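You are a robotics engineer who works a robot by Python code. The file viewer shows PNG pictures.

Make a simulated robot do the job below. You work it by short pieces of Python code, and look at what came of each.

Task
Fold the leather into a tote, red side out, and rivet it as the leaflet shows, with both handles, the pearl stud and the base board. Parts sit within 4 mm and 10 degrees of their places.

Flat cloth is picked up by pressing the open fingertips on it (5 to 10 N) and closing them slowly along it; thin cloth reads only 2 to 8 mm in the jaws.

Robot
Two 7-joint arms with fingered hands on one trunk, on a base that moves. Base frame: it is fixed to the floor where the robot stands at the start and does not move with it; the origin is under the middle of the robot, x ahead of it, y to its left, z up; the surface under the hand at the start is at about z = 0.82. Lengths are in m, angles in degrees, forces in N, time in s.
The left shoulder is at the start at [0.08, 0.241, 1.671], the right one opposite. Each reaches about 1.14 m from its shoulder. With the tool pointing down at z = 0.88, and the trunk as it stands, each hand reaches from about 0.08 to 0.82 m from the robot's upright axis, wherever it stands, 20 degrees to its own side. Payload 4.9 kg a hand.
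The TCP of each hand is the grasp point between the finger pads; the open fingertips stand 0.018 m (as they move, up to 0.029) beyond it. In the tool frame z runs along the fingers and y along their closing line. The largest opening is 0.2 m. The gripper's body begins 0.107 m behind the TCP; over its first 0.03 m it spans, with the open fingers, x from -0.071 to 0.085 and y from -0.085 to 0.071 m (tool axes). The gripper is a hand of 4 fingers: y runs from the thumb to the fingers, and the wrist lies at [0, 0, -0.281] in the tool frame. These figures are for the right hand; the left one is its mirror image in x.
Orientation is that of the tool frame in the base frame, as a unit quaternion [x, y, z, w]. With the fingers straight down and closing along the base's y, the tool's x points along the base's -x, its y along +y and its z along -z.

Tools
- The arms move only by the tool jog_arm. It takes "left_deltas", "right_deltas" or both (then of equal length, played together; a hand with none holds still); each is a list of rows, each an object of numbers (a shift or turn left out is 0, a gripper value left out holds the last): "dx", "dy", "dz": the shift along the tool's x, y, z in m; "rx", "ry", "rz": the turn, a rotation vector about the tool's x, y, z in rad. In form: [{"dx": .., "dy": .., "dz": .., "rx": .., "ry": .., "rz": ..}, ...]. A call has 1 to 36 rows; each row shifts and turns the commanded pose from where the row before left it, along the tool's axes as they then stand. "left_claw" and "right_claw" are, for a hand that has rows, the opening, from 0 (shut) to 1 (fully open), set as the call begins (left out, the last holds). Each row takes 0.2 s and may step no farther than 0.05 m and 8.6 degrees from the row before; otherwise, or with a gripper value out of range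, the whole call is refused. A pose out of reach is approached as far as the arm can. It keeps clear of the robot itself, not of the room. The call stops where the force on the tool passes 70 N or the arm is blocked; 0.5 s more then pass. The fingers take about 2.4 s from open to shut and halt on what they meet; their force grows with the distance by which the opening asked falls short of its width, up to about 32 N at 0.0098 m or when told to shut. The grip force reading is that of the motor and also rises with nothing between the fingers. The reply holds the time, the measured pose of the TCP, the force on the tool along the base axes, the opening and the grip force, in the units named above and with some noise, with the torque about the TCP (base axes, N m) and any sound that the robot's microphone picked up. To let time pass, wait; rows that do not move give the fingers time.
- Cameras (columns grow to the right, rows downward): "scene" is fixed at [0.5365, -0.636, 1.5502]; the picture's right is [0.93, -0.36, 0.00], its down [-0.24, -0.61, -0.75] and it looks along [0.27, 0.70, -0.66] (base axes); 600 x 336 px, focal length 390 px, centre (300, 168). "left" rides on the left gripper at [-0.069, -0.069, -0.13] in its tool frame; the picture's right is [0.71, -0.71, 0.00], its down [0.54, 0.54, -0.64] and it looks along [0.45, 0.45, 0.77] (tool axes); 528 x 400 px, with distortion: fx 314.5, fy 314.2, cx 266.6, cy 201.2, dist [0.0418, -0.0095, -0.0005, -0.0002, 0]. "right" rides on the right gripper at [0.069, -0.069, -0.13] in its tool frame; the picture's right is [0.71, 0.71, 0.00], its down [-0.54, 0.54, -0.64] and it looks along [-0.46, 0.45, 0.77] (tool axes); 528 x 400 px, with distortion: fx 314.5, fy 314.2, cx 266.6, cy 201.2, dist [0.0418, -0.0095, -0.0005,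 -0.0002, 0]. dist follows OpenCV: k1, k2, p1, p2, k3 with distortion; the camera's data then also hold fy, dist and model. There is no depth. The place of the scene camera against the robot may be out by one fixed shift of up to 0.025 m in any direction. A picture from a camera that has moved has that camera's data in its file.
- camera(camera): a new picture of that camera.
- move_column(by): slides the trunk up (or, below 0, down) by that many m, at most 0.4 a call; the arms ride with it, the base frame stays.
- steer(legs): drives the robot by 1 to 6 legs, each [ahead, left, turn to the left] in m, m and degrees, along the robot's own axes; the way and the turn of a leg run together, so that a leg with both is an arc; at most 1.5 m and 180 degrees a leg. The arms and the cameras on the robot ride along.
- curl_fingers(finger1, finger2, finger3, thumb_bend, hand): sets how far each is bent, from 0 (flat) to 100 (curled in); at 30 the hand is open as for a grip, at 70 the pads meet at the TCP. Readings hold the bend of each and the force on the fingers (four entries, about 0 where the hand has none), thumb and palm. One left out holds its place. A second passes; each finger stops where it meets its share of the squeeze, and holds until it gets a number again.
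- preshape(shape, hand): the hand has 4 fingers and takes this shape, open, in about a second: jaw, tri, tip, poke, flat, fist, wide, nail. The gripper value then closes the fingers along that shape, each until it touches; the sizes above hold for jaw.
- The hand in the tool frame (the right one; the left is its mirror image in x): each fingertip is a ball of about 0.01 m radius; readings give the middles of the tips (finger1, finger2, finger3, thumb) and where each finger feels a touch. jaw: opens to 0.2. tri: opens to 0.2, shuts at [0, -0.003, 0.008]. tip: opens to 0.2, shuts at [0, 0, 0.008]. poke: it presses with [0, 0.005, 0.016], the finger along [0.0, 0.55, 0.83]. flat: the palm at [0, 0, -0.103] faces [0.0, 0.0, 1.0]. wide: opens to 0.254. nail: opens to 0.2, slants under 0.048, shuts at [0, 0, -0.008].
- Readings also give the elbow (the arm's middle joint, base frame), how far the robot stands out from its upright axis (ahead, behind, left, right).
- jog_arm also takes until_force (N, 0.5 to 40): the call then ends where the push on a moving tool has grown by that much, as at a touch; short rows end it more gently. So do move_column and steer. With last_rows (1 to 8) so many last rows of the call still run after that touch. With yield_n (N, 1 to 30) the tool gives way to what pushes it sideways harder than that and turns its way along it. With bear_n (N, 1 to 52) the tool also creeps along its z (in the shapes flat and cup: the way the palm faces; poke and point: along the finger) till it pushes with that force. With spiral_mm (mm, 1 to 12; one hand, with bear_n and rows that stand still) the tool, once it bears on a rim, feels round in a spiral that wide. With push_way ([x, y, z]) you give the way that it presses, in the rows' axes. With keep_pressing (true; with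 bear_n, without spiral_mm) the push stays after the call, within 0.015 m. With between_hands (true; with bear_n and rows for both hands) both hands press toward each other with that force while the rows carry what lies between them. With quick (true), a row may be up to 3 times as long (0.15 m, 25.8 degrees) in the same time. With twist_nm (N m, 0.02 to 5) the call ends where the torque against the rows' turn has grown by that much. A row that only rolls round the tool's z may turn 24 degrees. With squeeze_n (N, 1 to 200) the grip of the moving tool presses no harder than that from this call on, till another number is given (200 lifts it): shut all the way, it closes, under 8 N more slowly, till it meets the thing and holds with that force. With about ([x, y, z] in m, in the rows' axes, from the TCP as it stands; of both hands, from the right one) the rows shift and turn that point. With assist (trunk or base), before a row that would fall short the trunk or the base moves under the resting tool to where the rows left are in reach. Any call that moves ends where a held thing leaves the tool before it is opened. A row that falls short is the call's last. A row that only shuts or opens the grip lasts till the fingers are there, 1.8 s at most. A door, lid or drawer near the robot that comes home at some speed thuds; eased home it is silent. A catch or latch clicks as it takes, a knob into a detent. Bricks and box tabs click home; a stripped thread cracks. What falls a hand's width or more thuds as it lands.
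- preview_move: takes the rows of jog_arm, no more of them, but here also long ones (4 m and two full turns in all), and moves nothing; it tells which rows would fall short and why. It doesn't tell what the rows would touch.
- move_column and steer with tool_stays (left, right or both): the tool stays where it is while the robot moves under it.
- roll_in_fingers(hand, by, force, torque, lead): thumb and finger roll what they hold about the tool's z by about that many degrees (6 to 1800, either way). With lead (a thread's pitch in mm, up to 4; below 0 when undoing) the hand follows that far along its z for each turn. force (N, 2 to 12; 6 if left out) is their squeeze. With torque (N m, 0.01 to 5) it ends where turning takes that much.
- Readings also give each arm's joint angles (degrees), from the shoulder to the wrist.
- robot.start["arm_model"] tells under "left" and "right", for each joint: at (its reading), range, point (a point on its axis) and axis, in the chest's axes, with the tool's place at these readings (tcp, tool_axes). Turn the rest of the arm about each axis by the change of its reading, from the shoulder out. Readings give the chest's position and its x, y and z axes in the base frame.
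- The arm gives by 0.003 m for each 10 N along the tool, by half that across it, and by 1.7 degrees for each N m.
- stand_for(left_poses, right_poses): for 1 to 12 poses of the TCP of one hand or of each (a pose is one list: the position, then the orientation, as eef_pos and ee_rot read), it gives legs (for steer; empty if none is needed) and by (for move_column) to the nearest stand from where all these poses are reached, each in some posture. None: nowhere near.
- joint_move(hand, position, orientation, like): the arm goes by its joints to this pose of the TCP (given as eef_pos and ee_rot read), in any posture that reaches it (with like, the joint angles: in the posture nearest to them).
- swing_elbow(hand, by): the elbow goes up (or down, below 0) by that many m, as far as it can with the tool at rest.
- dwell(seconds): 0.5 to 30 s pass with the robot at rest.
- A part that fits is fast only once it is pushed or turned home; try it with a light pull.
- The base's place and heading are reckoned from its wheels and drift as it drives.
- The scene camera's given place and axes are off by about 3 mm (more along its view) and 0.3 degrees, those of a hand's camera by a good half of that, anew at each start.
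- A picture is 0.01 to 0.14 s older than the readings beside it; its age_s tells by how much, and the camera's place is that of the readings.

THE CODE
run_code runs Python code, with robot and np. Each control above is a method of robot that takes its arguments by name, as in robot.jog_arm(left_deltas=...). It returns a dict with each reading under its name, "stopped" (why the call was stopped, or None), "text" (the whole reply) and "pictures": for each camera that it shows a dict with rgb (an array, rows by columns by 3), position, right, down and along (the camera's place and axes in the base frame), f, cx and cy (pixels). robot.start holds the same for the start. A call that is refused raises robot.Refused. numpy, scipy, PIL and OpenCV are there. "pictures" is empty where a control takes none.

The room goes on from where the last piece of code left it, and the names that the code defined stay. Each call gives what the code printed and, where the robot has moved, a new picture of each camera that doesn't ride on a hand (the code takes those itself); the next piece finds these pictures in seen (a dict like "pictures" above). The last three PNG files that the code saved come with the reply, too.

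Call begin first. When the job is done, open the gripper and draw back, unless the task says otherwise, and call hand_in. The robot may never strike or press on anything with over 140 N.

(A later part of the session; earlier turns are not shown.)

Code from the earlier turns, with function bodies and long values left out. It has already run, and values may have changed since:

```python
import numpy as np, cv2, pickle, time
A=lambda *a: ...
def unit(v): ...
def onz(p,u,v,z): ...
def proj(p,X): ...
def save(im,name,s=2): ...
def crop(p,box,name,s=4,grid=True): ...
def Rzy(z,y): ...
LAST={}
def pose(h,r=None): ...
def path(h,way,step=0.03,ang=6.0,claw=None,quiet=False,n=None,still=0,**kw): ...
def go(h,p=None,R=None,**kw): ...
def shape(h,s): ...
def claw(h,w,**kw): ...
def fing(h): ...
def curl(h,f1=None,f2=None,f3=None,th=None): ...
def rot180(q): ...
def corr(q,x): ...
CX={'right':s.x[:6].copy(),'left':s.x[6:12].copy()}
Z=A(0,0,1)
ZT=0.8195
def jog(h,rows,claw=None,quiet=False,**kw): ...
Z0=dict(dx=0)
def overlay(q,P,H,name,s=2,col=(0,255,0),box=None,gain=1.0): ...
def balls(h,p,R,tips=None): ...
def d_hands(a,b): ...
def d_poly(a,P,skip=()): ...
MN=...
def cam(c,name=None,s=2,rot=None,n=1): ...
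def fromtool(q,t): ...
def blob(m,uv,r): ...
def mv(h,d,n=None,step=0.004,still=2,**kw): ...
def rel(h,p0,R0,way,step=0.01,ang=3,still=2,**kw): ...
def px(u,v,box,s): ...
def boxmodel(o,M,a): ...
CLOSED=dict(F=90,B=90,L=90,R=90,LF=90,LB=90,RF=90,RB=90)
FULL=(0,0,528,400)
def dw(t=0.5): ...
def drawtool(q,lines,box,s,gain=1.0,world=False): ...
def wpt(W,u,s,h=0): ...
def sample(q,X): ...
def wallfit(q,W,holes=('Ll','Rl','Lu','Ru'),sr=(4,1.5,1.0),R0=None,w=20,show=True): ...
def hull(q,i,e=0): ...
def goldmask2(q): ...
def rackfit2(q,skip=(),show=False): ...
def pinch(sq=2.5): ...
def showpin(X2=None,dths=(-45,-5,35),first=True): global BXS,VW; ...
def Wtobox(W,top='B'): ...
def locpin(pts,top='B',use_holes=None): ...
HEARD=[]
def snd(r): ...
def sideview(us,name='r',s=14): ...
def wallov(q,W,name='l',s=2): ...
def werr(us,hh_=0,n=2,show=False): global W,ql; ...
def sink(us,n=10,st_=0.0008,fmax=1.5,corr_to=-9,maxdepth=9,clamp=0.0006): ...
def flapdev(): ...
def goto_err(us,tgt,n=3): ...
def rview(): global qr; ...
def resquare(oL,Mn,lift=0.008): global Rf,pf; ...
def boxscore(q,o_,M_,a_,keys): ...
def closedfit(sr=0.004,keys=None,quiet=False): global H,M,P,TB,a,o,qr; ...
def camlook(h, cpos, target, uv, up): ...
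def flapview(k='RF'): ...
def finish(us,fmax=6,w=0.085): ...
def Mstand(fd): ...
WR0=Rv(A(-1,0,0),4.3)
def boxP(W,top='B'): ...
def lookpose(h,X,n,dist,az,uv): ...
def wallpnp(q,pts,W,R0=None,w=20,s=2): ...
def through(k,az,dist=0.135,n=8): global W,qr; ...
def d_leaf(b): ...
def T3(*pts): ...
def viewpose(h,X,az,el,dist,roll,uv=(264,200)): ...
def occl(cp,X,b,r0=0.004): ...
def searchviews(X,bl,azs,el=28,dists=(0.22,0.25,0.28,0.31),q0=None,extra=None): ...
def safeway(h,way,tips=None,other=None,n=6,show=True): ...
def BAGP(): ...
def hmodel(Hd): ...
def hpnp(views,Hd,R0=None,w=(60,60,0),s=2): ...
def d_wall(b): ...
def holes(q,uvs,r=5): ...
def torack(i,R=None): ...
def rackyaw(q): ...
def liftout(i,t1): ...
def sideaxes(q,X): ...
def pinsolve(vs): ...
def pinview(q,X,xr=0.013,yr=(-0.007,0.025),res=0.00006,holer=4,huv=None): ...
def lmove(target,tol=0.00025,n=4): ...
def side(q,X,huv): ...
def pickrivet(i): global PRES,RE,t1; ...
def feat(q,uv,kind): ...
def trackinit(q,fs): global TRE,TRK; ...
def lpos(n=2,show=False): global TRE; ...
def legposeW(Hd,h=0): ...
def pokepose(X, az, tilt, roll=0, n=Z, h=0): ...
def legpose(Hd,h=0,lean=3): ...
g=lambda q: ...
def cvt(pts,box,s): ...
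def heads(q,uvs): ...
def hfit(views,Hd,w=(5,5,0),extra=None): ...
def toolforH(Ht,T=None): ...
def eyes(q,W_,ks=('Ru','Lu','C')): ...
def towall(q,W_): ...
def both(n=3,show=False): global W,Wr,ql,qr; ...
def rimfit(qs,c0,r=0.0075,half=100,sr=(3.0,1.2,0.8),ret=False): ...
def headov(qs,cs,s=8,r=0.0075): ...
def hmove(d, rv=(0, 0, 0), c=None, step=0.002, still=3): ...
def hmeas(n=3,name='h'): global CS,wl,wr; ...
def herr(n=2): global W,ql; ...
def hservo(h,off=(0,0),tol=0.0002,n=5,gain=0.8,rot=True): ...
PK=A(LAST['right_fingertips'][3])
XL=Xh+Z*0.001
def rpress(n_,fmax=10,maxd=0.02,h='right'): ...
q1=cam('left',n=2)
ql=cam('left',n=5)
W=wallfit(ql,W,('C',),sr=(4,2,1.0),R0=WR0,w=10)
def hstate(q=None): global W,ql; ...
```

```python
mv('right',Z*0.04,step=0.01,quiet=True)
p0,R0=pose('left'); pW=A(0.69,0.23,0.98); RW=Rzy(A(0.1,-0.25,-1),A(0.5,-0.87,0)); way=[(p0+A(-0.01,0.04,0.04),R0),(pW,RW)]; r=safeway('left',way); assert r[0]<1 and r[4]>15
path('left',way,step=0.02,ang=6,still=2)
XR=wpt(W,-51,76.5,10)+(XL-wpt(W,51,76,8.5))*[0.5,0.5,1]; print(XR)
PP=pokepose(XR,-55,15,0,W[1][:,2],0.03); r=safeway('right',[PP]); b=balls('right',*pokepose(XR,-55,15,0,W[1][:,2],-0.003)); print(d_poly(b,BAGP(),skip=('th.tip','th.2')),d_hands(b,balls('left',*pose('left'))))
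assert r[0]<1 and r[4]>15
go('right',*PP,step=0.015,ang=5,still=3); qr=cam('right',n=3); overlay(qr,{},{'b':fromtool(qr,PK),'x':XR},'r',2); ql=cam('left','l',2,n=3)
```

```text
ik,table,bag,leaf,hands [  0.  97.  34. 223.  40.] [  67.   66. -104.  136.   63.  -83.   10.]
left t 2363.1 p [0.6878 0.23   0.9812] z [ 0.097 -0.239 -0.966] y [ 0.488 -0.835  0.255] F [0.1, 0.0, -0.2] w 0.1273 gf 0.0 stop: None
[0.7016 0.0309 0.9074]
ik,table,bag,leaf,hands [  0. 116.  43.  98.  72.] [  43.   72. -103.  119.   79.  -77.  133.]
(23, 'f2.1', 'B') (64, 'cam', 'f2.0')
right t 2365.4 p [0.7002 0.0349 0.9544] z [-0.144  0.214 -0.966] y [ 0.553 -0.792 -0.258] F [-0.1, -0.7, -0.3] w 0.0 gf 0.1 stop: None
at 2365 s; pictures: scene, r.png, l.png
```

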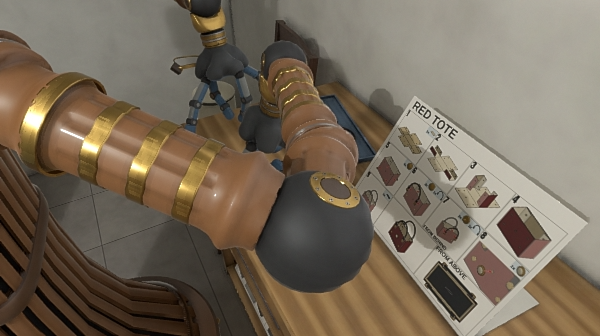

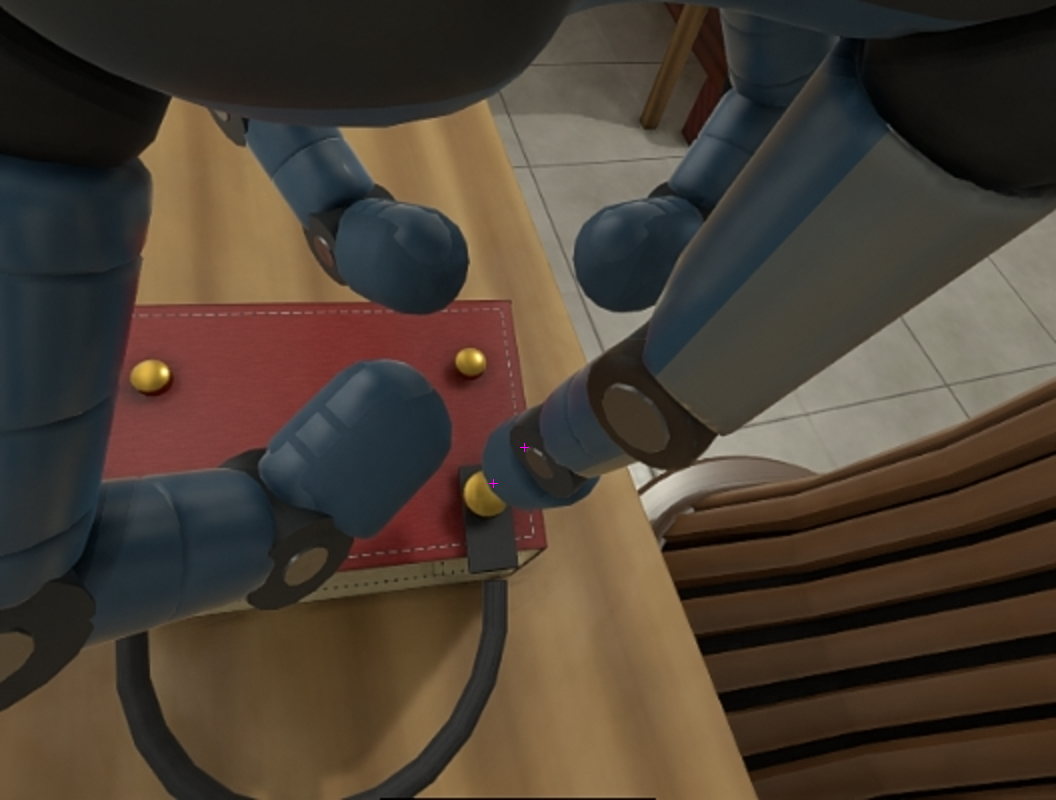

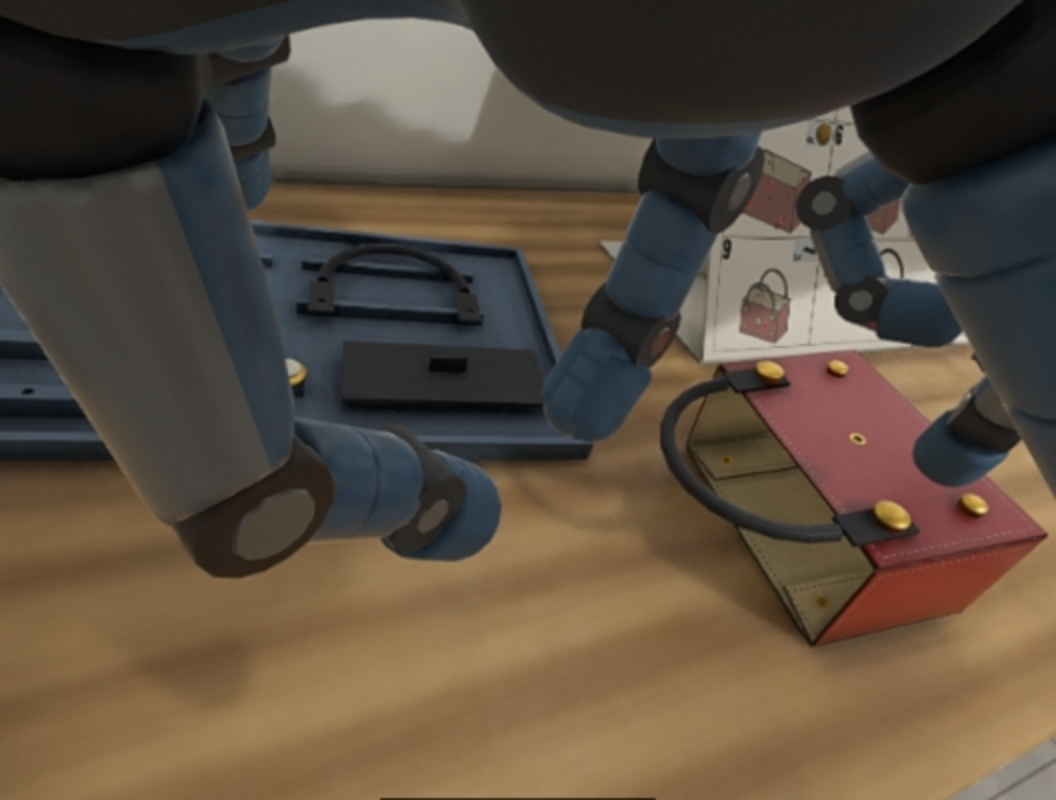

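```python
ql=cam('left',n=8); save(drawtool(ql,[],(325,170,465,330),7,1.8),'l',1)
```

```text
at 2365 s; pictures: l.png
```

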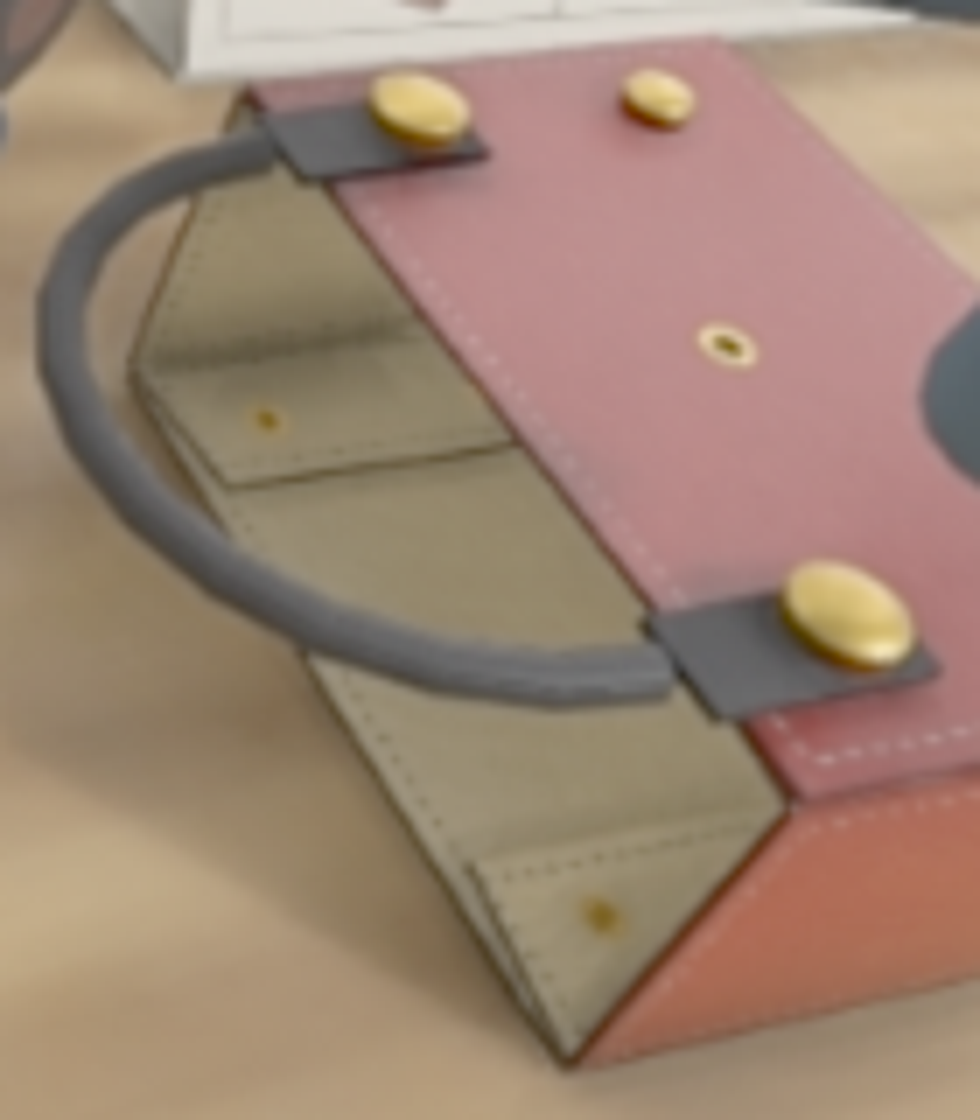

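```python
XR=onz(qr,*px(486,492,FULL,2),0.9058)+Z*0.001; print(XR)
go('right',*pokepose(XR,-55,15,0,W[1][:,2],0.005),step=0.006,still=3); qr=cam('right',n=2); ql=cam('left',n=2); save(drawtool(ql,[],(400,200,520,300),6,1.5),'l',1); overlay(qr,{},{'b':fromtool(qr,PK),'x':XR},'r',3,box=(180,160,360,320))
```

```text
[0.704  0.0331 0.9068]
right t 2367.1 p [0.7061 0.0304 0.928 ] z [-0.152  0.203 -0.967] y [ 0.56  -0.788 -0.254] F [-0.7, 0.4, 0.3] w 0.0 gf 0.0 stop: None
at 2367 s; pictures: scene, l.png, r.png
```

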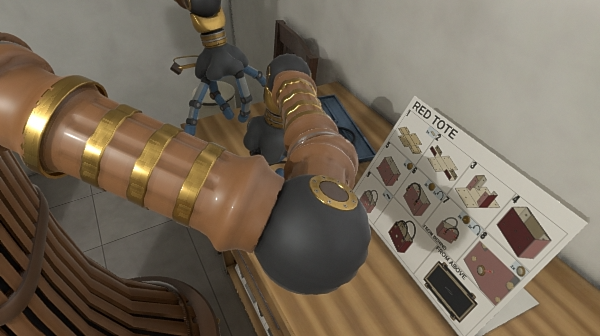

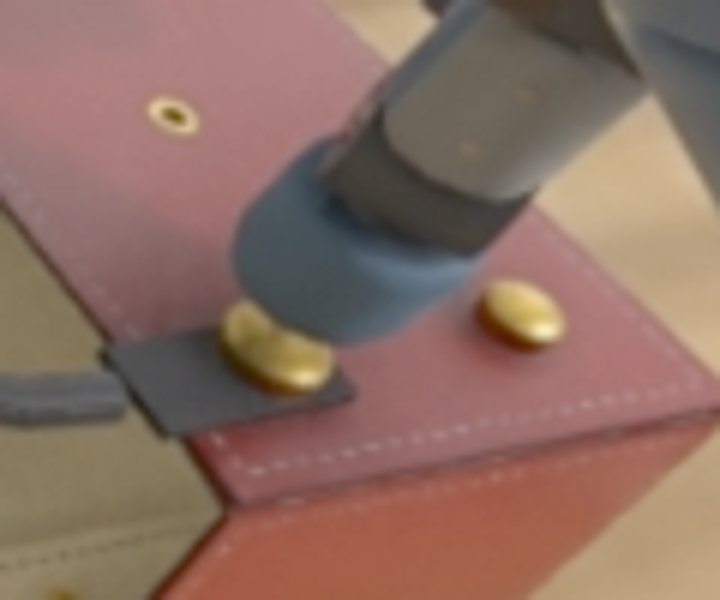

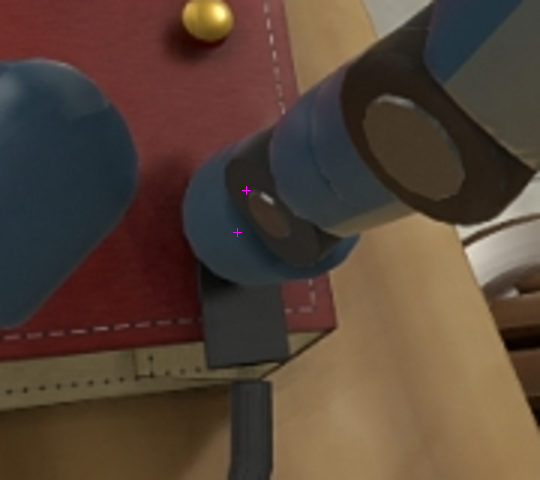

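```python
def ballto(X,n=4,tol=0.001,h='right'):
    for i in range(n):
        q=cam(h); e=X-fromtool(q,PK)
        if np.linalg.norm(e)<tol: break
        mv(h,e*0.9,step=0.003,still=3,quiet=True)
    print('ball err',np.round(e*1000,1),i,LAST[h+'_joint angles']); return q
nW=W[1][:,2].copy(); ballto(XR+nW*0.015); ql=cam('left',n=2); i1=drawtool(ql,[],(400,200,520,300),5,1.5)
print(rpress(nW,fmax=6,maxd=0.014)); ql=cam('left',n=2); save(np.hstack([i1,drawtool(ql,[],(400,200,520,300),5,1.5)]),'l',1)
```

```text
ball err [-0.2  0.2  0.5] 2 [42.1, 72.1, -106.3, 117.9, 77.6, -75.0, 131.8]
   >> heard: snap
8.0 [-1.3  0.   5.4] [0.0, 0.1, 0.1, 0.1, 4.4, 0.0] L [-0.2, -0.5, -0.1]
True
at 2378 s; pictures: scene, l.png
```

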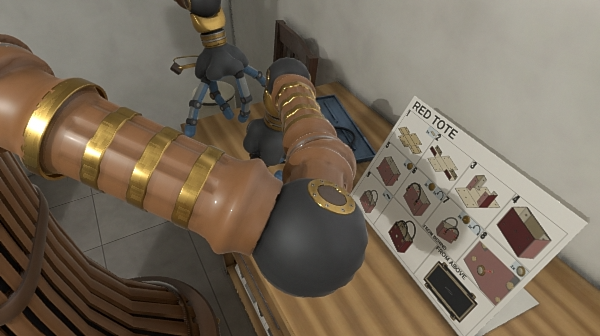

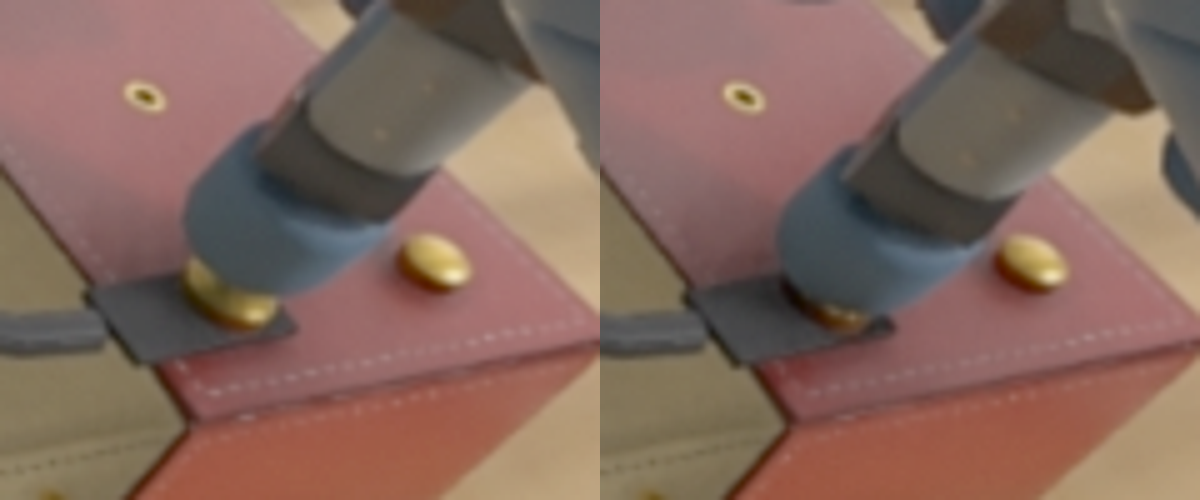

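```python
mv('right',nW*0.03,step=0.004,quiet=True)
def overhead(X,az=-55,tilt=15,h=0.03):
    global qr
    p0,R0=pose('right'); PP=pokepose(X,az,tilt,0,nW,h); way=[(p0+Z*max(0,PP[0][2]-p0[2]),R0),PP]; r=safeway('right',way,n=3,show=False); assert r[0]<1 and r[3]>15 and r[4]>15,r
    path('right',way,step=0.015,ang=5,still=3,quiet=True); qr=cam('right',n=2)
def goldmask3(q):
    g=q['rgb'].astype(float)+1; return np.clip((g[...,1]/g[...,0]-0.55)/0.12,0,1)*np.clip((g[...,1]/g[...,2]-1.45)/0.25,0,1)*(g[...,0]>50)
def presson(X,fmax=5,az=-55,r=14):
    global qr,ql
    overhead(X+A(0.012,-0.012,0),az); c,ar=blob(goldmask3(qr),proj(qr,X),r); X2=onz(qr,*c,X[2]-0.001)+Z*0.001; print('head',X2,np.round((X2-X)*1000,1),round(ar)); i0=overlay(qr,{},{'x':X2},None,1)
    ballto(X2+nW*0.025,tol=0.002); ballto(X2+nW*0.014); ok=rpress(nW,fmax=fmax,maxd=0.014); ql=cam('left',n=2); dw(1.0); mv('right',nW*0.004,step=0.001,quiet=True); mv('right',nW*0.026,step=0.006,quiet=True)
    save(np.hstack([i0,ql['rgb']]),'h',1.4); return ok,X2
print(presson(A(0.8034,0.031,0.9040)))
```

```text
head [0.8057 0.0324 0.904 ] [2.3 1.4 0. ] 419
ball err [1.4 0.9 0.4] 1 [37.6, 73.0, -100.5, 103.1, 83.8, -75.9, 120.5]
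ball err [-0.9  2.2  0.2] 3 [37.3, 72.5, -101.4, 102.1, 83.3, -74.9, 120.0]
6.0 [-0.8 -0.4 -0.1] [0.1, 0.0, 0.0, 0.0, 0.8, 0.1] L [-0.2, 0.2, -0.3]
7.0 [-0.3 -1.9  2.3] [0.0, 0.0, 0.0, 0.0, 2.4, 0.1] L [0.1, 0.4, 0.3]
7.7 [-2.1 -0.7  2.6] [0.0, 0.1, 0.0, 0.1, 2.7, 0.1] L [-0.5, 0.3, -0.2]
8.4 [-1.2 -0.7  3.9] [0.0, 0.1, 0.0, 0.1, 4.1, 0.0] L [-1.4, -0.7, -0.5]
9.1 [-1.9 -0.5  5.8] [0.0, 0.0, 0.0, 0.1, 6.1, 0.0] L [0.0, 0.0, -0.5]
(False, array([0.8057, 0.0324, 0.904 ]))
at 2404 s; pictures: scene, h.png
```

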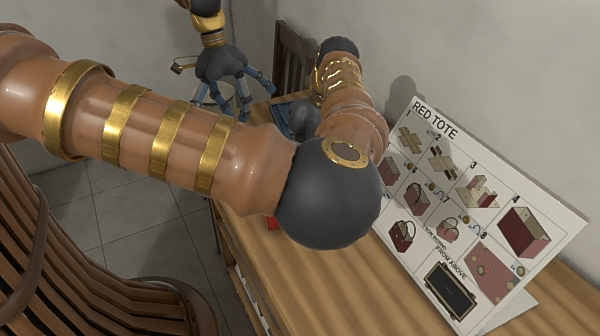

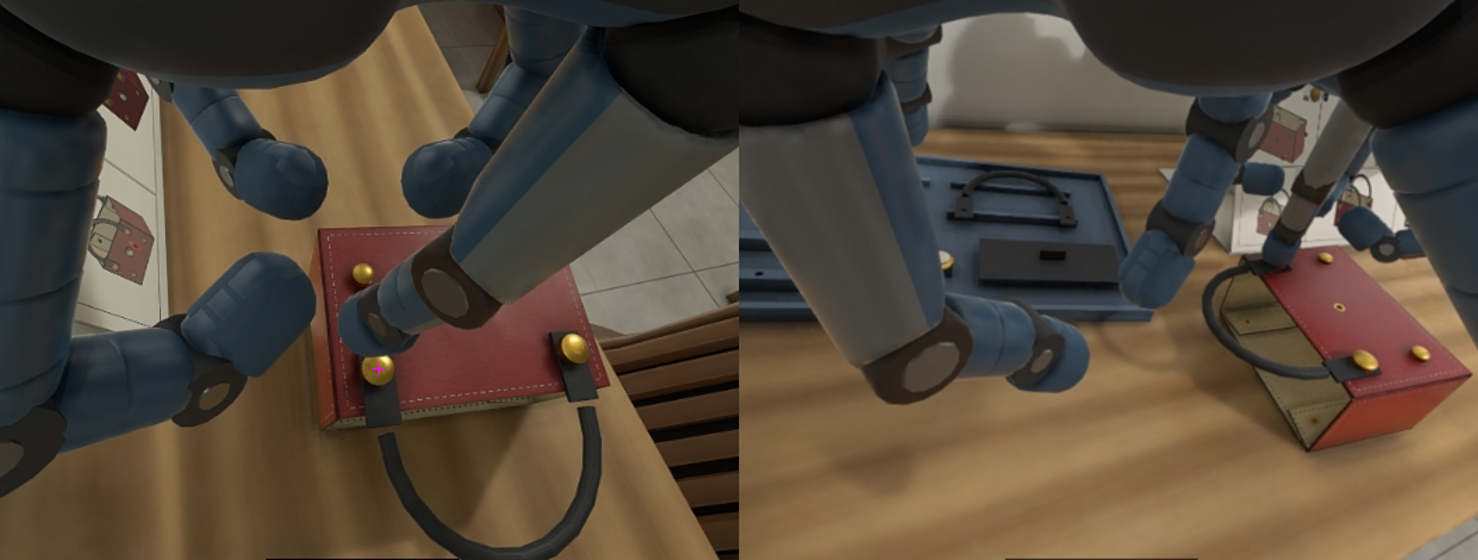

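```python
qr=cam('right',n=2); Wr=wallfit(qr,W,('C',),sr=(5,2,1.0),R0=W[1],w=20); nW=Z.copy()
print(presson(wpt(Wr,51,28,5.5),fmax=4.5)); import shutil; shutil.copy('h.png','h2.png')
print(presson(wpt(Wr,-51,28,5.5),fmax=4.5)); print(HEARD[-4:])
```

```text
wall [-64.1 136.7  81.3] n [-0.002  0.103  0.995] segs 22 holes [] med 0.05 p90 0.11
head [ 0.8047 -0.0196  0.9036] [-0.6 -0.7  0. ] 253
ball err [-1.   0.5 -0.2] 2 [43.7, 73.6, -101.6, 104.8, 84.5, -76.2, 116.1]
ball err [-0.2 -0.1  1.3] 3 [43.6, 73.1, -102.8, 104.1, 83.8, -75.1, 115.7]
1.0 [-0.1  0.5  1.8] [0.1, 0.0, 0.0, 0.0, 1.0, 0.0] L [-1.1, 0.2, 0.3]
1.7 [-0.2  1.5  2.6] [0.0, 0.0, 0.0, 0.1, 1.9, 0.0] L [-0.3, -0.3, 0.8]
   >> heard: snap
2.4 [-0.6  0.7  2.3] [0.0, 0.0, 0.1, 0.0, 2.2, 0.1] L [0.2, -0.5, 0.6]
(True, array([ 0.8047, -0.0196,  0.9036]))
head [ 0.7014 -0.0175  0.9033] [-1.8 -0.2  0. ] 246
ball err [ 0.5 -0.1  0.8] 2 [49.9, 72.6, -107.0, 121.0, 78.1, -75.5, 127.4]
ball err [-0.2 -0.6  0.1] 1 [49.8, 72.4, -108.2, 120.2, 77.4, -74.5, 127.0]
2.0 [ 0.3 -1.4  0. ] [0.1, 0.0, 0.0, 0.0, 0.6, 0.1] L [-0.8, -0.2, 0.0]
3.0 [ 1.2 -1.6  0.6] [0.0, 0.0, 0.0, 0.0, 1.1, 0.0] L [-0.3, -0.3, 0.1]
3.7 [-0.5 -0.4  3.2] [0.0, 0.0, 0.0, 0.0, 2.6, 0.0] L [0.5, 0.4, 0.1]
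4.4 [-1.  -0.4  1.1] [0.0, 0.1, 0.0, 0.1, 1.6, 0.0] L [0.7, 0.2, 0.9]
5.1 [ 0.9 -1.1  3.4] [0.1, 0.0, 0.1, 0.1, 3.8, 0.0] L [-0.3, -0.2, -0.6]
5.8 [0.3 0.1 5.8] [0.0, 0.1, 0.0, 0.0, 5.6, 0.0] L [-0.2, 0.5, 0.1]
(False, array([ 0.7014, -0.0175,  0.9033]))
[(2333.3, 'heard: snap'), (2340.9, 'heard: pop'), (2377.7, 'heard: snap'), (2417.3, 'heard: snap')]
at 2441 s; pictures: scene, h2.png, h.png
```

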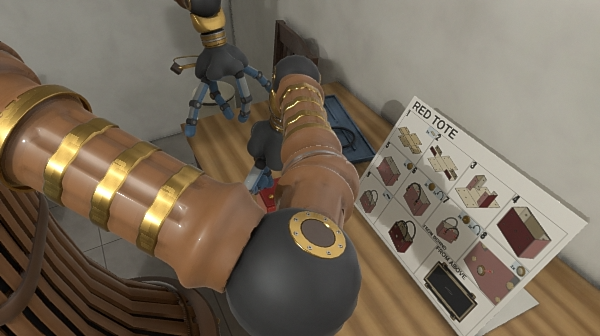

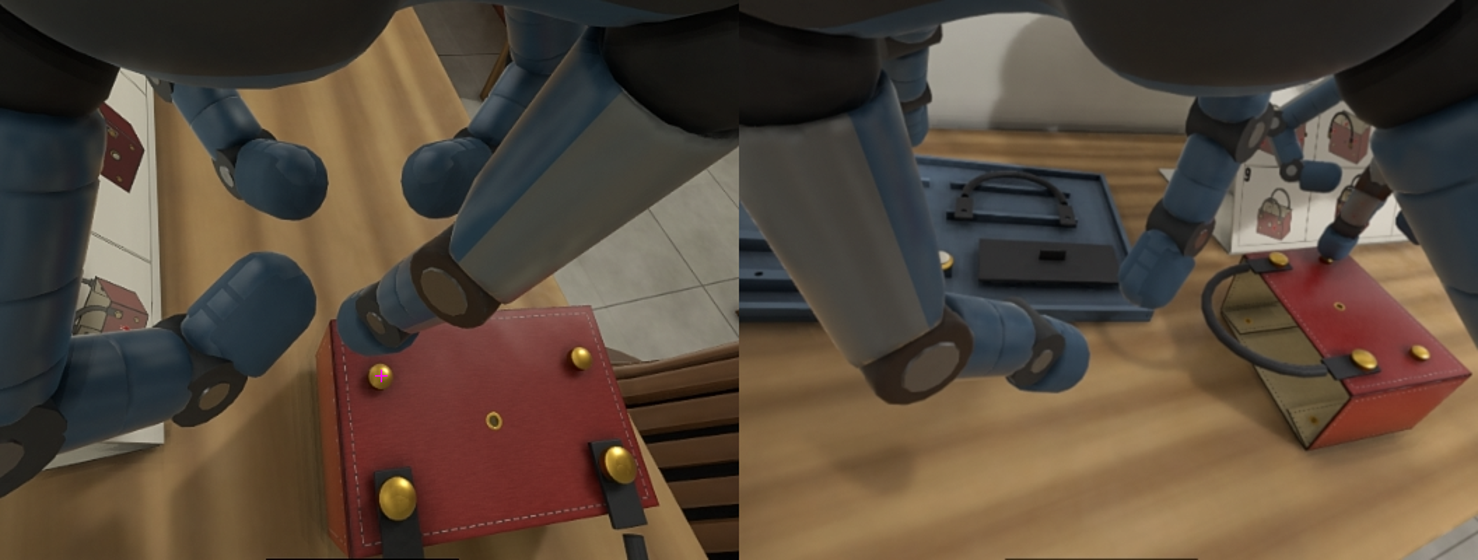

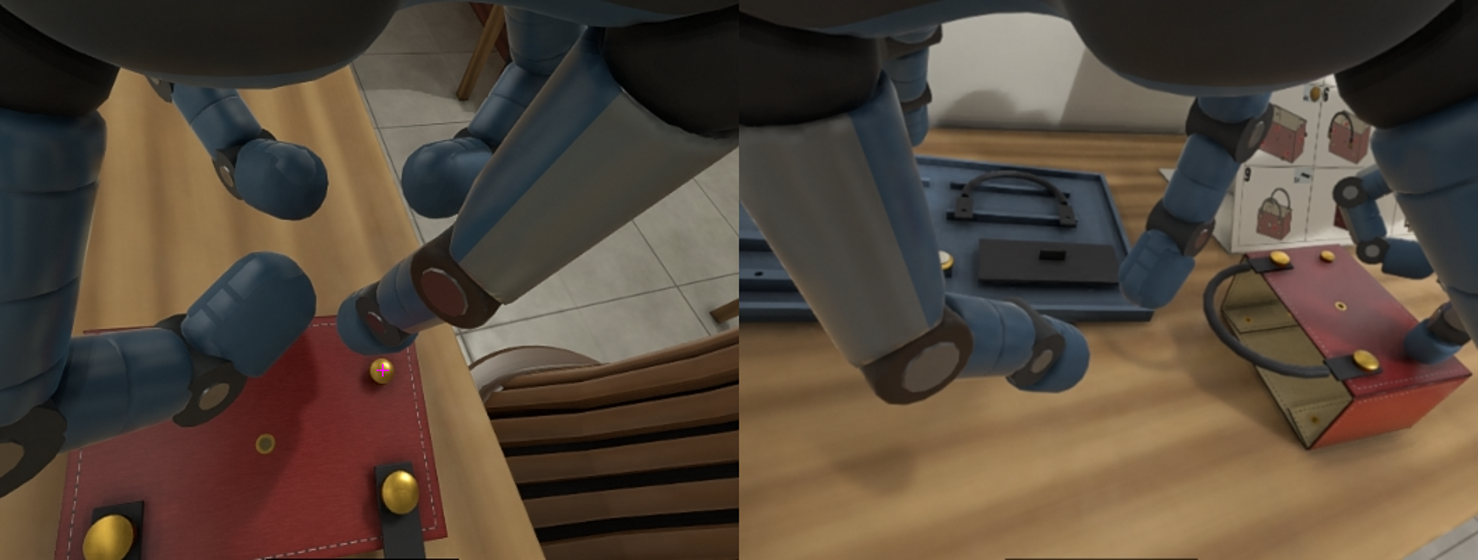

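```python
def upd(r):
    LAST.update({k:v for k,v in r.items() if k!='pictures'})
    for l in r['text'].split('\n'):
        if l.lower().startswith('heard') and (r['t'],l) not in HEARD: HEARD.append((r['t'],l)); print('   >>>',r['t'],l)
    return r
def snd(r):
    for l in r['text'].split('\n'):
        if 'short' in l.lower(): print('   >>',l)
import types
if not hasattr(robot,'_c0'):
    _camera0=robot.camera
_cam_prev=cam
def cam(c,name=None,s=2,rot=None,n=1):
    rs=[_camera0(camera=c) for i in range(n)]
    for r in rs:
        for l in r['text'].split('\n'):
            if l.lower().startswith('heard') and (r['t'],l) not in HEARD: HEARD.append((r['t'],l)); print('   >>> (cam)',r['t'],l)
    ps=[r['pictures'][c] for r in rs]; p=dict(ps[-1])
    if n>1: p['rgb']=np.round(np.mean([x['rgb'] for x in ps],0)).astype(np.uint8)
    if c in CX:
        M_=np.stack([p['right'],p['down'],p['along']],1); U_,_,Vt=np.linalg.svd(M_); M_=U_@Vt
        Rt=M_@MN[c][1].T; pt=p['position']-Rt@MN[c][0]
        p=corr(p,CX[c]); p['tp']=pt; p['tR']=Rt; p['h']=c
        if (rot is None and p['down'][2]>0) or rot==180: p=rot180(p)
    if name: save(p['rgb'],name,s)
    return p
print(presson(wpt(Wr,51,28,5.5),fmax=3.5))
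go('left',A(0.66,0.33,1.0),Rzy(A(0.1,-0.3,-1),A(0.2,-0.98,0)),step=0.02)
mv('right',Z*0.07,step=0.02,quiet=True); jog('right',[Z0],squeeze_n=200,quiet=True); shape('right','tip'); claw('right',0.85)
o,M=Wtobox(Wr,'B'); G=o+M[:,2]*0.079; Rg=Rzy(-Z,M[:,0]); print(G,M)
way=[(G+Z*0.14,Rg),(G+Z*0.075,Rg)]; r=safeway('right',way); assert r[0]<1 and min(r[2:])>8
path('right',way,step=0.02,ang=6,still=3); print(LAST['right_joint angles']); qr=cam('right',n=3); Wr=wallfit(qr,Wr,('C',),sr=(5,2,1.0),R0=W[1],w=20); wallov(qr,Wr,'r'); ql=cam('left','l',2)
```

```text
head [ 0.805  -0.0179  0.9036] [-0.3  1.   0. ] 255
ball err [-0.5  1.8  0.2] 1 [43.7, 73.9, -102.0, 105.1, 84.1, -75.7, 117.0]
ball err [-1.  -0.6 -0.5] 3 [43.4, 73.0, -102.6, 104.4, 83.2, -75.3, 116.8]
3.0 [-0.9  0.1  0.6] [0.1, 0.1, 0.0, 0.0, 0.6, 0.0] L [-1.3, -0.2, 0.4]
4.0 [-0.6  1.   2.4] [0.1, 0.1, 0.0, 0.1, 2.4, 0.0] L [-0.5, 0.4, -0.3]
4.7 [-1.2  0.1  3.3] [0.1, 0.1, 0.0, 0.1, 4.4, 0.0] L [-0.6, 0.0, 0.6]
(False, array([ 0.805 , -0.0179,  0.9036]))
left t 2461.4 p [0.6583 0.3306 0.9992] z [ 0.091 -0.285 -0.954] y [ 0.176 -0.939  0.297] F [0.2, -0.2, -0.1] w 0.1273 gf 0.1 stop: None
[0.7552 0.0283 0.8559] [[ 0.9999 -0.0021  0.0157]
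 [-0.0154  0.1025  0.9946]
 [ 0.0037  0.9947 -0.1025]]
ik,table,bag,leaf,hands [  0.  91.  24. 108. 131.] [  33.   79. -108.  114.   72.  -78.   85.]
right t 2468.8 p [0.7584 0.0285 0.9303] z [-0.003 -0.006 -1.   ] y [ 1.    -0.014 -0.003] F [1.2, 0.1, 0.3] w 0.1694 gf 0.1 stop: None
[32.6, 79.4, -108.6, 114.1, 72.3, -78.0, 85.6]
wall [-63.5 137.2  81.1] n [0.001 0.11  0.994] segs 41 holes ['C'] med 0.04 p90 0.12
at 2469 s; pictures: scene, h.png, r.png, l.png
```

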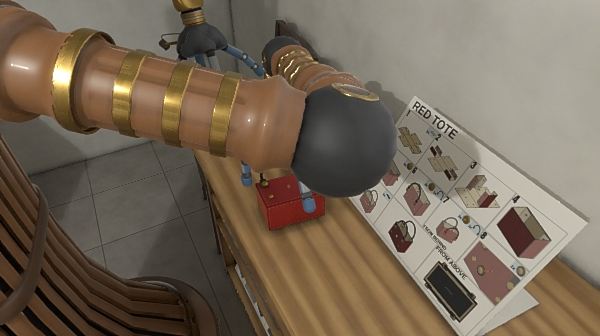

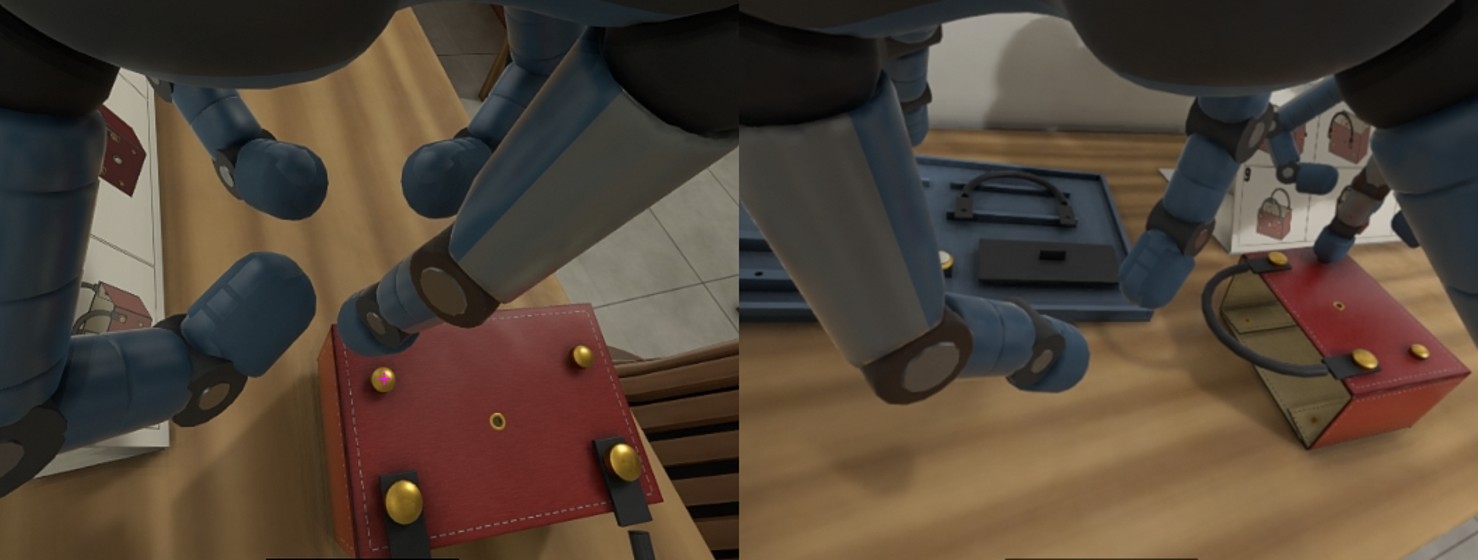

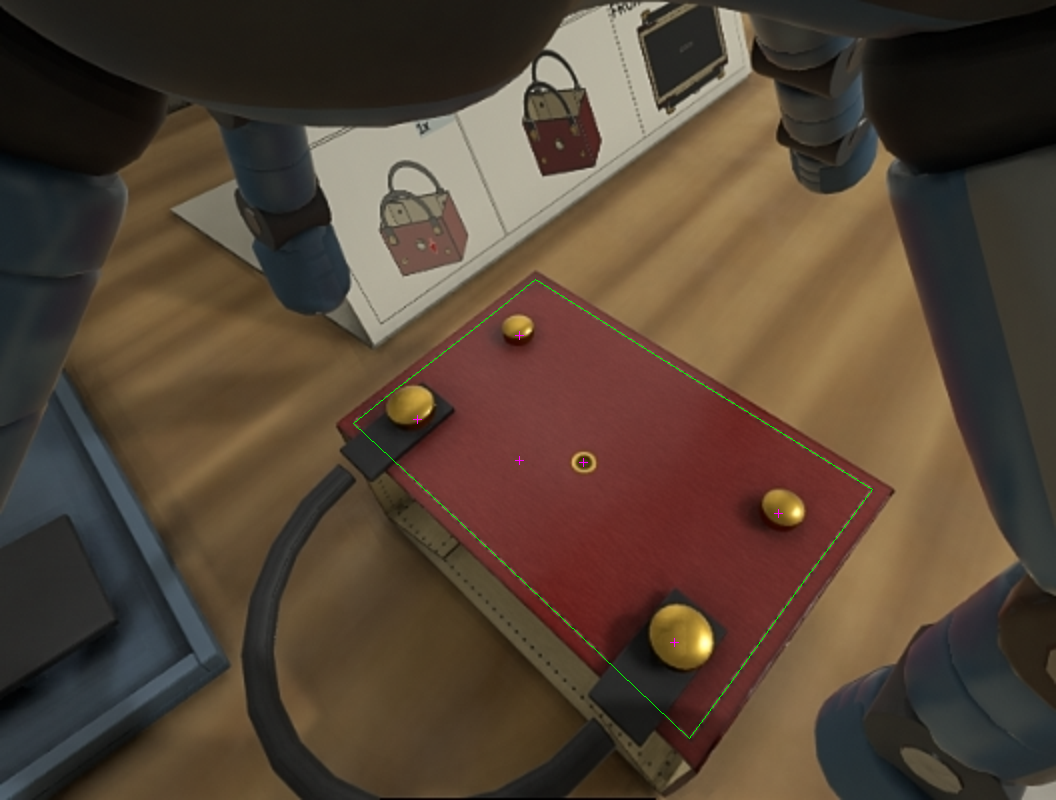

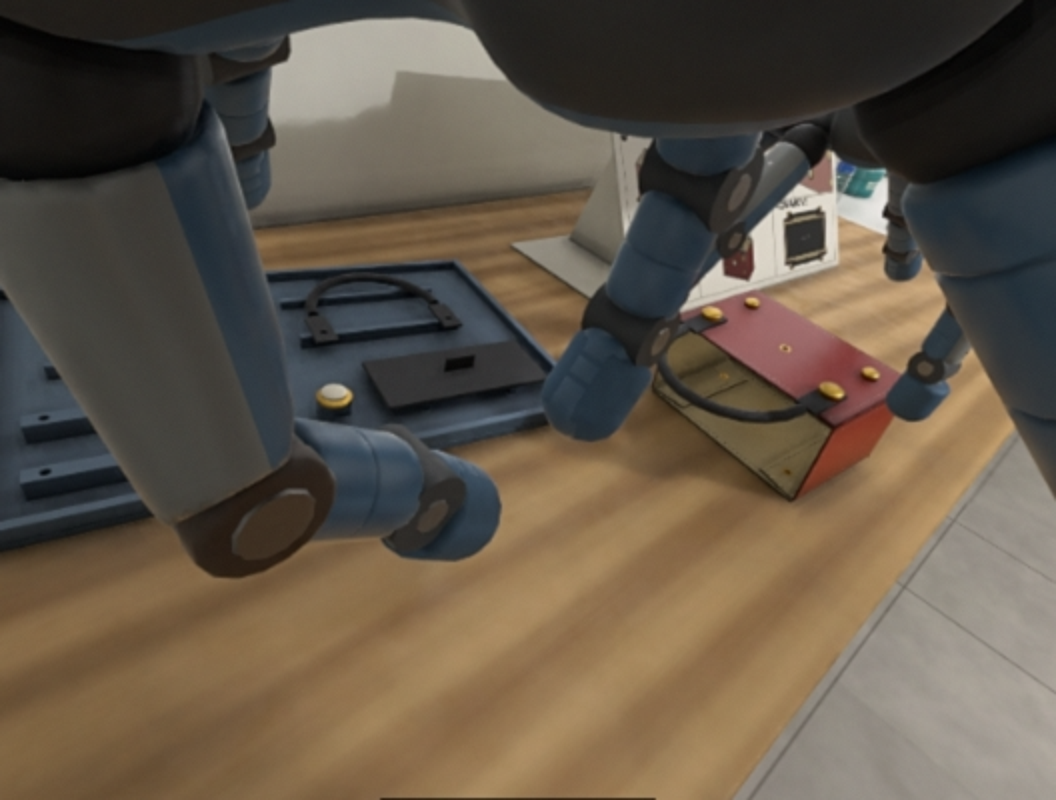

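```python
o,M=Wtobox(Wr,'B'); G=o+M[:,2]*0.079+M[:,1]*0.003; Rg=Rzy(-Z,M[:,0]*[1,1,0]); print(G)
go('right',G+Z*0.008,Rg,step=0.008,ang=2,still=3,until_force=4); qr=cam('right',n=2); Wr=wallfit(qr,Wr,('C',),sr=(4,2,1.0),R0=W[1],w=20); o,M=Wtobox(Wr,'B'); G=o+M[:,2]*0.079+M[:,1]*0.003
e=G-fromtool(qr,A(0,0,0.008)); print(e*1000); mv('right',e,step=0.002,quiet=True)
def rgrip(w0,sq=3,h='right'):
    claw(h,w0)
    jog(h,[Z0]*8,claw=0,squeeze_n=sq,quiet=True)
    for i in range(6):
        dw(0.7)
        if min(LAST[h+'_finger forces'][1],LAST[h+'_finger forces'][4])>0.55*sq: break
    fing(h)
rgrip(0.755); qr=cam('right','r',2,n=2); ql=cam('left',n=2); crop(ql,(300,100,528,300),'l',4,False)
```

```text
[0.7549 0.029  0.8582]
right t 2472.1 p [0.753  0.0285 0.8668] z [-0.001  0.001 -1.   ] y [ 1.    -0.006 -0.001] F [0.8, 0.6, 0.1] w 0.1694 gf 0.1 stop: None
wall [-64.9 137.   81.5] n [-0.     0.108  0.994] segs 37 holes ['C'] med 0.02 p90 0.14
[0.8864 0.0296 1.1469]
right tip w 0.1356 gf 3.1 bend [13.0, 44.0, 4.0, 42.0] tips [[0.1316, -0.0002, -0.0024], [0.0002, 0.0759, 0.0075], [-0.1377, -0.0001, -0.0067], [-0.0004, -0.0811, 0.0079]] ff [0.0, 2.7, 0.0, 0.0, 3.0, 0.0]
at 2477 s; pictures: scene, r.png, l.png
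```

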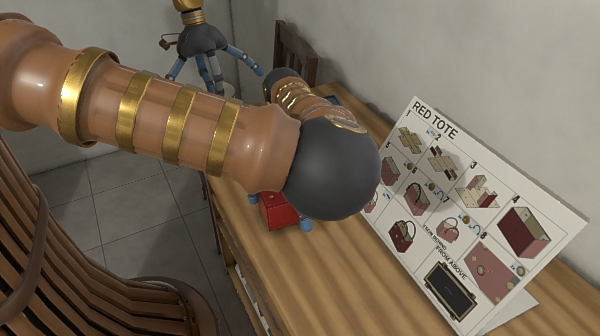

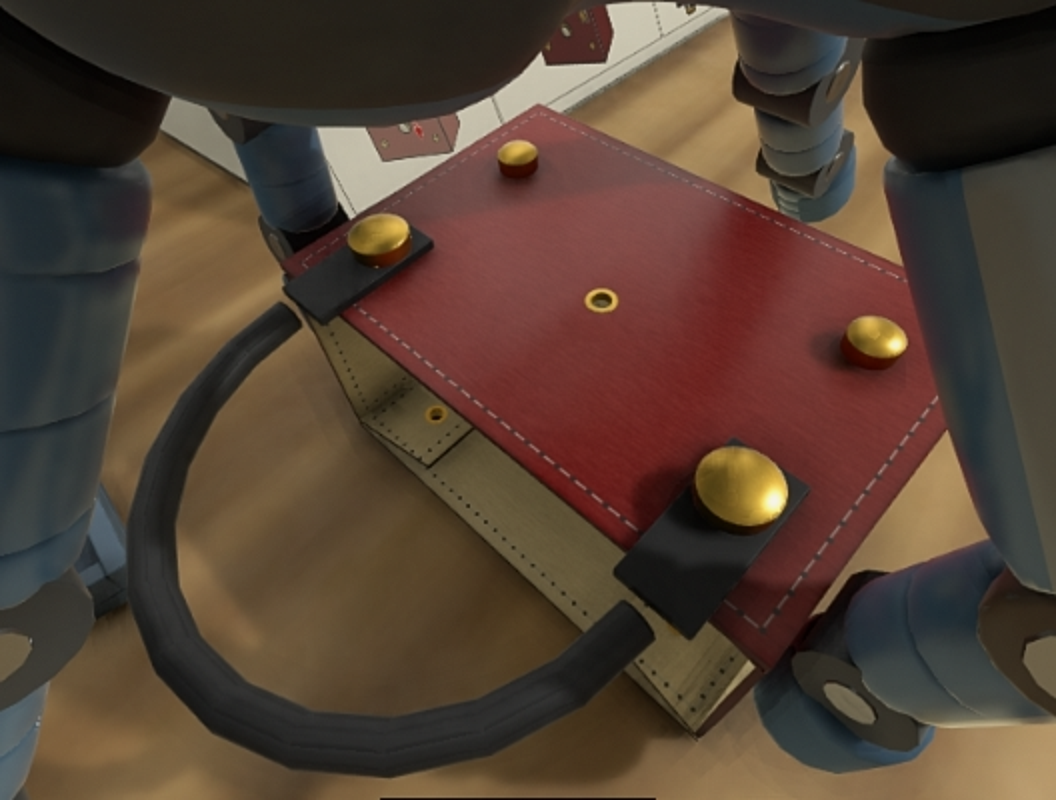

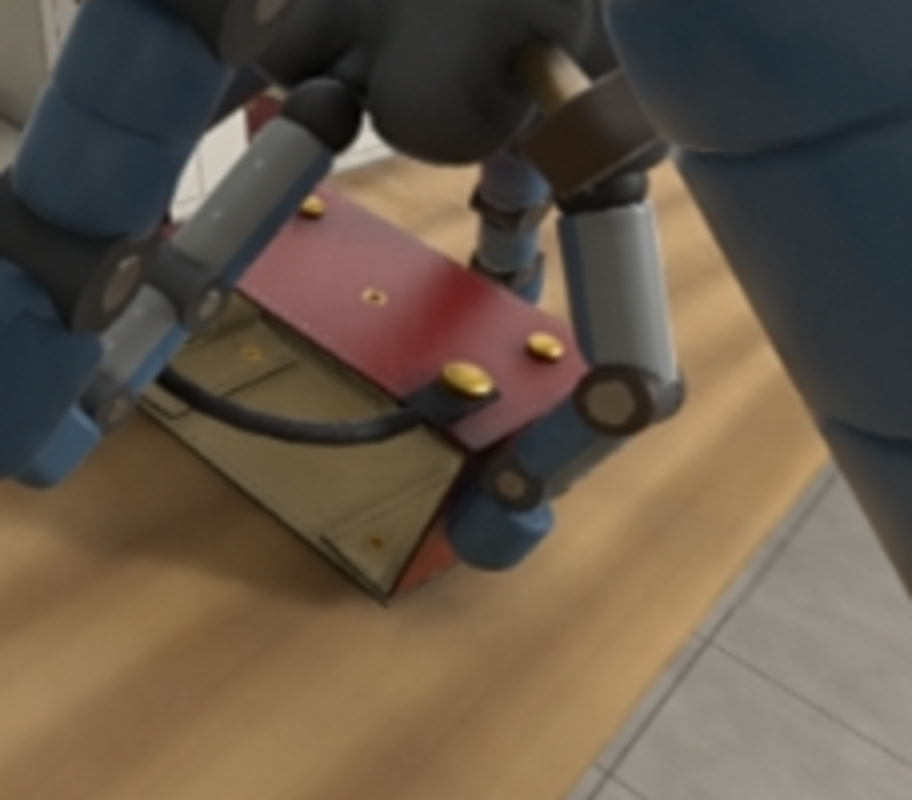

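```python
qr=cam('right',n=2); Wr=wallfit(qr,Wr,('C',),sr=(4,2,1.0),R0=W[1],w=20); o,M=Wtobox(Wr,'B')
Gt=A(0,0,0.008); G0=fromtool(qr,Gt); GB=(G0-o)@M; print('grip in bag (u,v,s)',GB*1000)
uA=unit(M[:,0]*[1,1,0]); yA=np.cross(Z,uA)
def bagat(q,th,sg=1):
    # th: 0 lying on its back (front up), 90 upright; axis = tool y
    u=sg*q['tR'][:,1]; f=unit(np.cross(Z,u)); up=np.cross(u,f); z=f*np.cos(np.radians(th))+up*np.sin(np.radians(th)); M_=np.stack([u,np.cross(u,z),z],1); return fromtool(q,Gt)-M_@GB,M_
def bagpoly(o_,M_,hs=('B',)):
    P_,H_=boxmodel(o_,M_,CLOSED); P_={k:P_[k] for k in ('F','B','L','R')}
    for k in hs:
        sg=1 if k=='B' else -1; Hh_=(o_+sg*M_[:,1]*0.040+M_[:,2]*0.076,np.stack([M_[:,0]*sg,M_[:,2],M_[:,1]*sg],1)); P_['h'+k]=hmodel(Hh_)[0]['arc']
    return P_,{}
def bagangle(q,rng,hs=('B',),sg=1):
    g_=q['rgb'].astype(np.float32); best=[]
    for th in np.arange(*rng,1.0):
        P_,_=bagpoly(*bagat(q,th,sg),hs); X=np.concatenate([np.array(P_['h'+k][:15]) for k in hs]); uv=proj(q,X); ok=(uv[:,0]>2)&(uv[:,0]<525)&(uv[:,1]>2)&(uv[:,1]<397)
        c=g_[uv[ok,1].round().astype(int),uv[ok,0].round().astype(int)]; best.append((((c.max(1)<70)&(np.ptp(c,axis=1)<10)).sum(),th))
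    m=max(b[0] for b in best); return float(np.median([b[1] for b in best if b[0]==m])),int(m)
def Gpos(th,lift=0):
    # grip point when the bag leans on its back bottom edge E
    v=GB[1]+0.037; s=GB[2]; t=np.radians(th); return EE+yA*(s*np.cos(t)-v*np.sin(t))+Z*(s*np.sin(t)+v*np.cos(t)+lift)
EE=o-M[:,1]*0.037+M[:,0]*GB[0]; EE[2]=ZT+0.0005; print(EE,G0,Gpos(8))
R0=pose('right')[1]; p0=G0-R0@Gt
rel('right',p0,R0,[(Gpos(t)-R0@Gt,R0) for t in (10,15,20,25,30,35)],step=0.003); fing('right')
qr=cam('right',n=2); th=bagangle(qr,(-10,60)); print(th); overlay(qr,*bagpoly(*bagat(qr,th[0])),'r',2); ql=cam('left',n=2); crop(ql,(300,100,528,300),'l',4,False)
```

```text
wall [-65.9 136.   81.7] n [0.002 0.101 0.995] segs 34 holes ['C'] med 0.02 p90 0.15
grip in bag (u,v,s) [ 1.7163  2.7203 79.2252]
[ 0.755  -0.0558  0.82  ] [0.7553 0.027  0.8591] [0.7552 0.0171 0.8704]
right t 2482.1 p [ 0.7549 -0.0122  0.9067] z [-0.001  0.004 -1.   ] y [ 1.    -0.006 -0.001] F [0.6, -0.3, -0.7] w 0.1356 gf 3.5 stop: None
right tip w 0.1356 gf 3.5 bend [13.0, 44.0, 4.0, 42.0] tips [[0.1316, -0.0002, -0.0024], [0.0002, 0.0759, 0.0075], [-0.1377, -0.0001, -0.0067], [-0.0004, -0.0811, 0.0079]] ff [0.0, 3.2, 0.0, 0.0, 2.9, 0.0]
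(35.0, 15)
at 2482 s; pictures: scene, r.png, l.png
```

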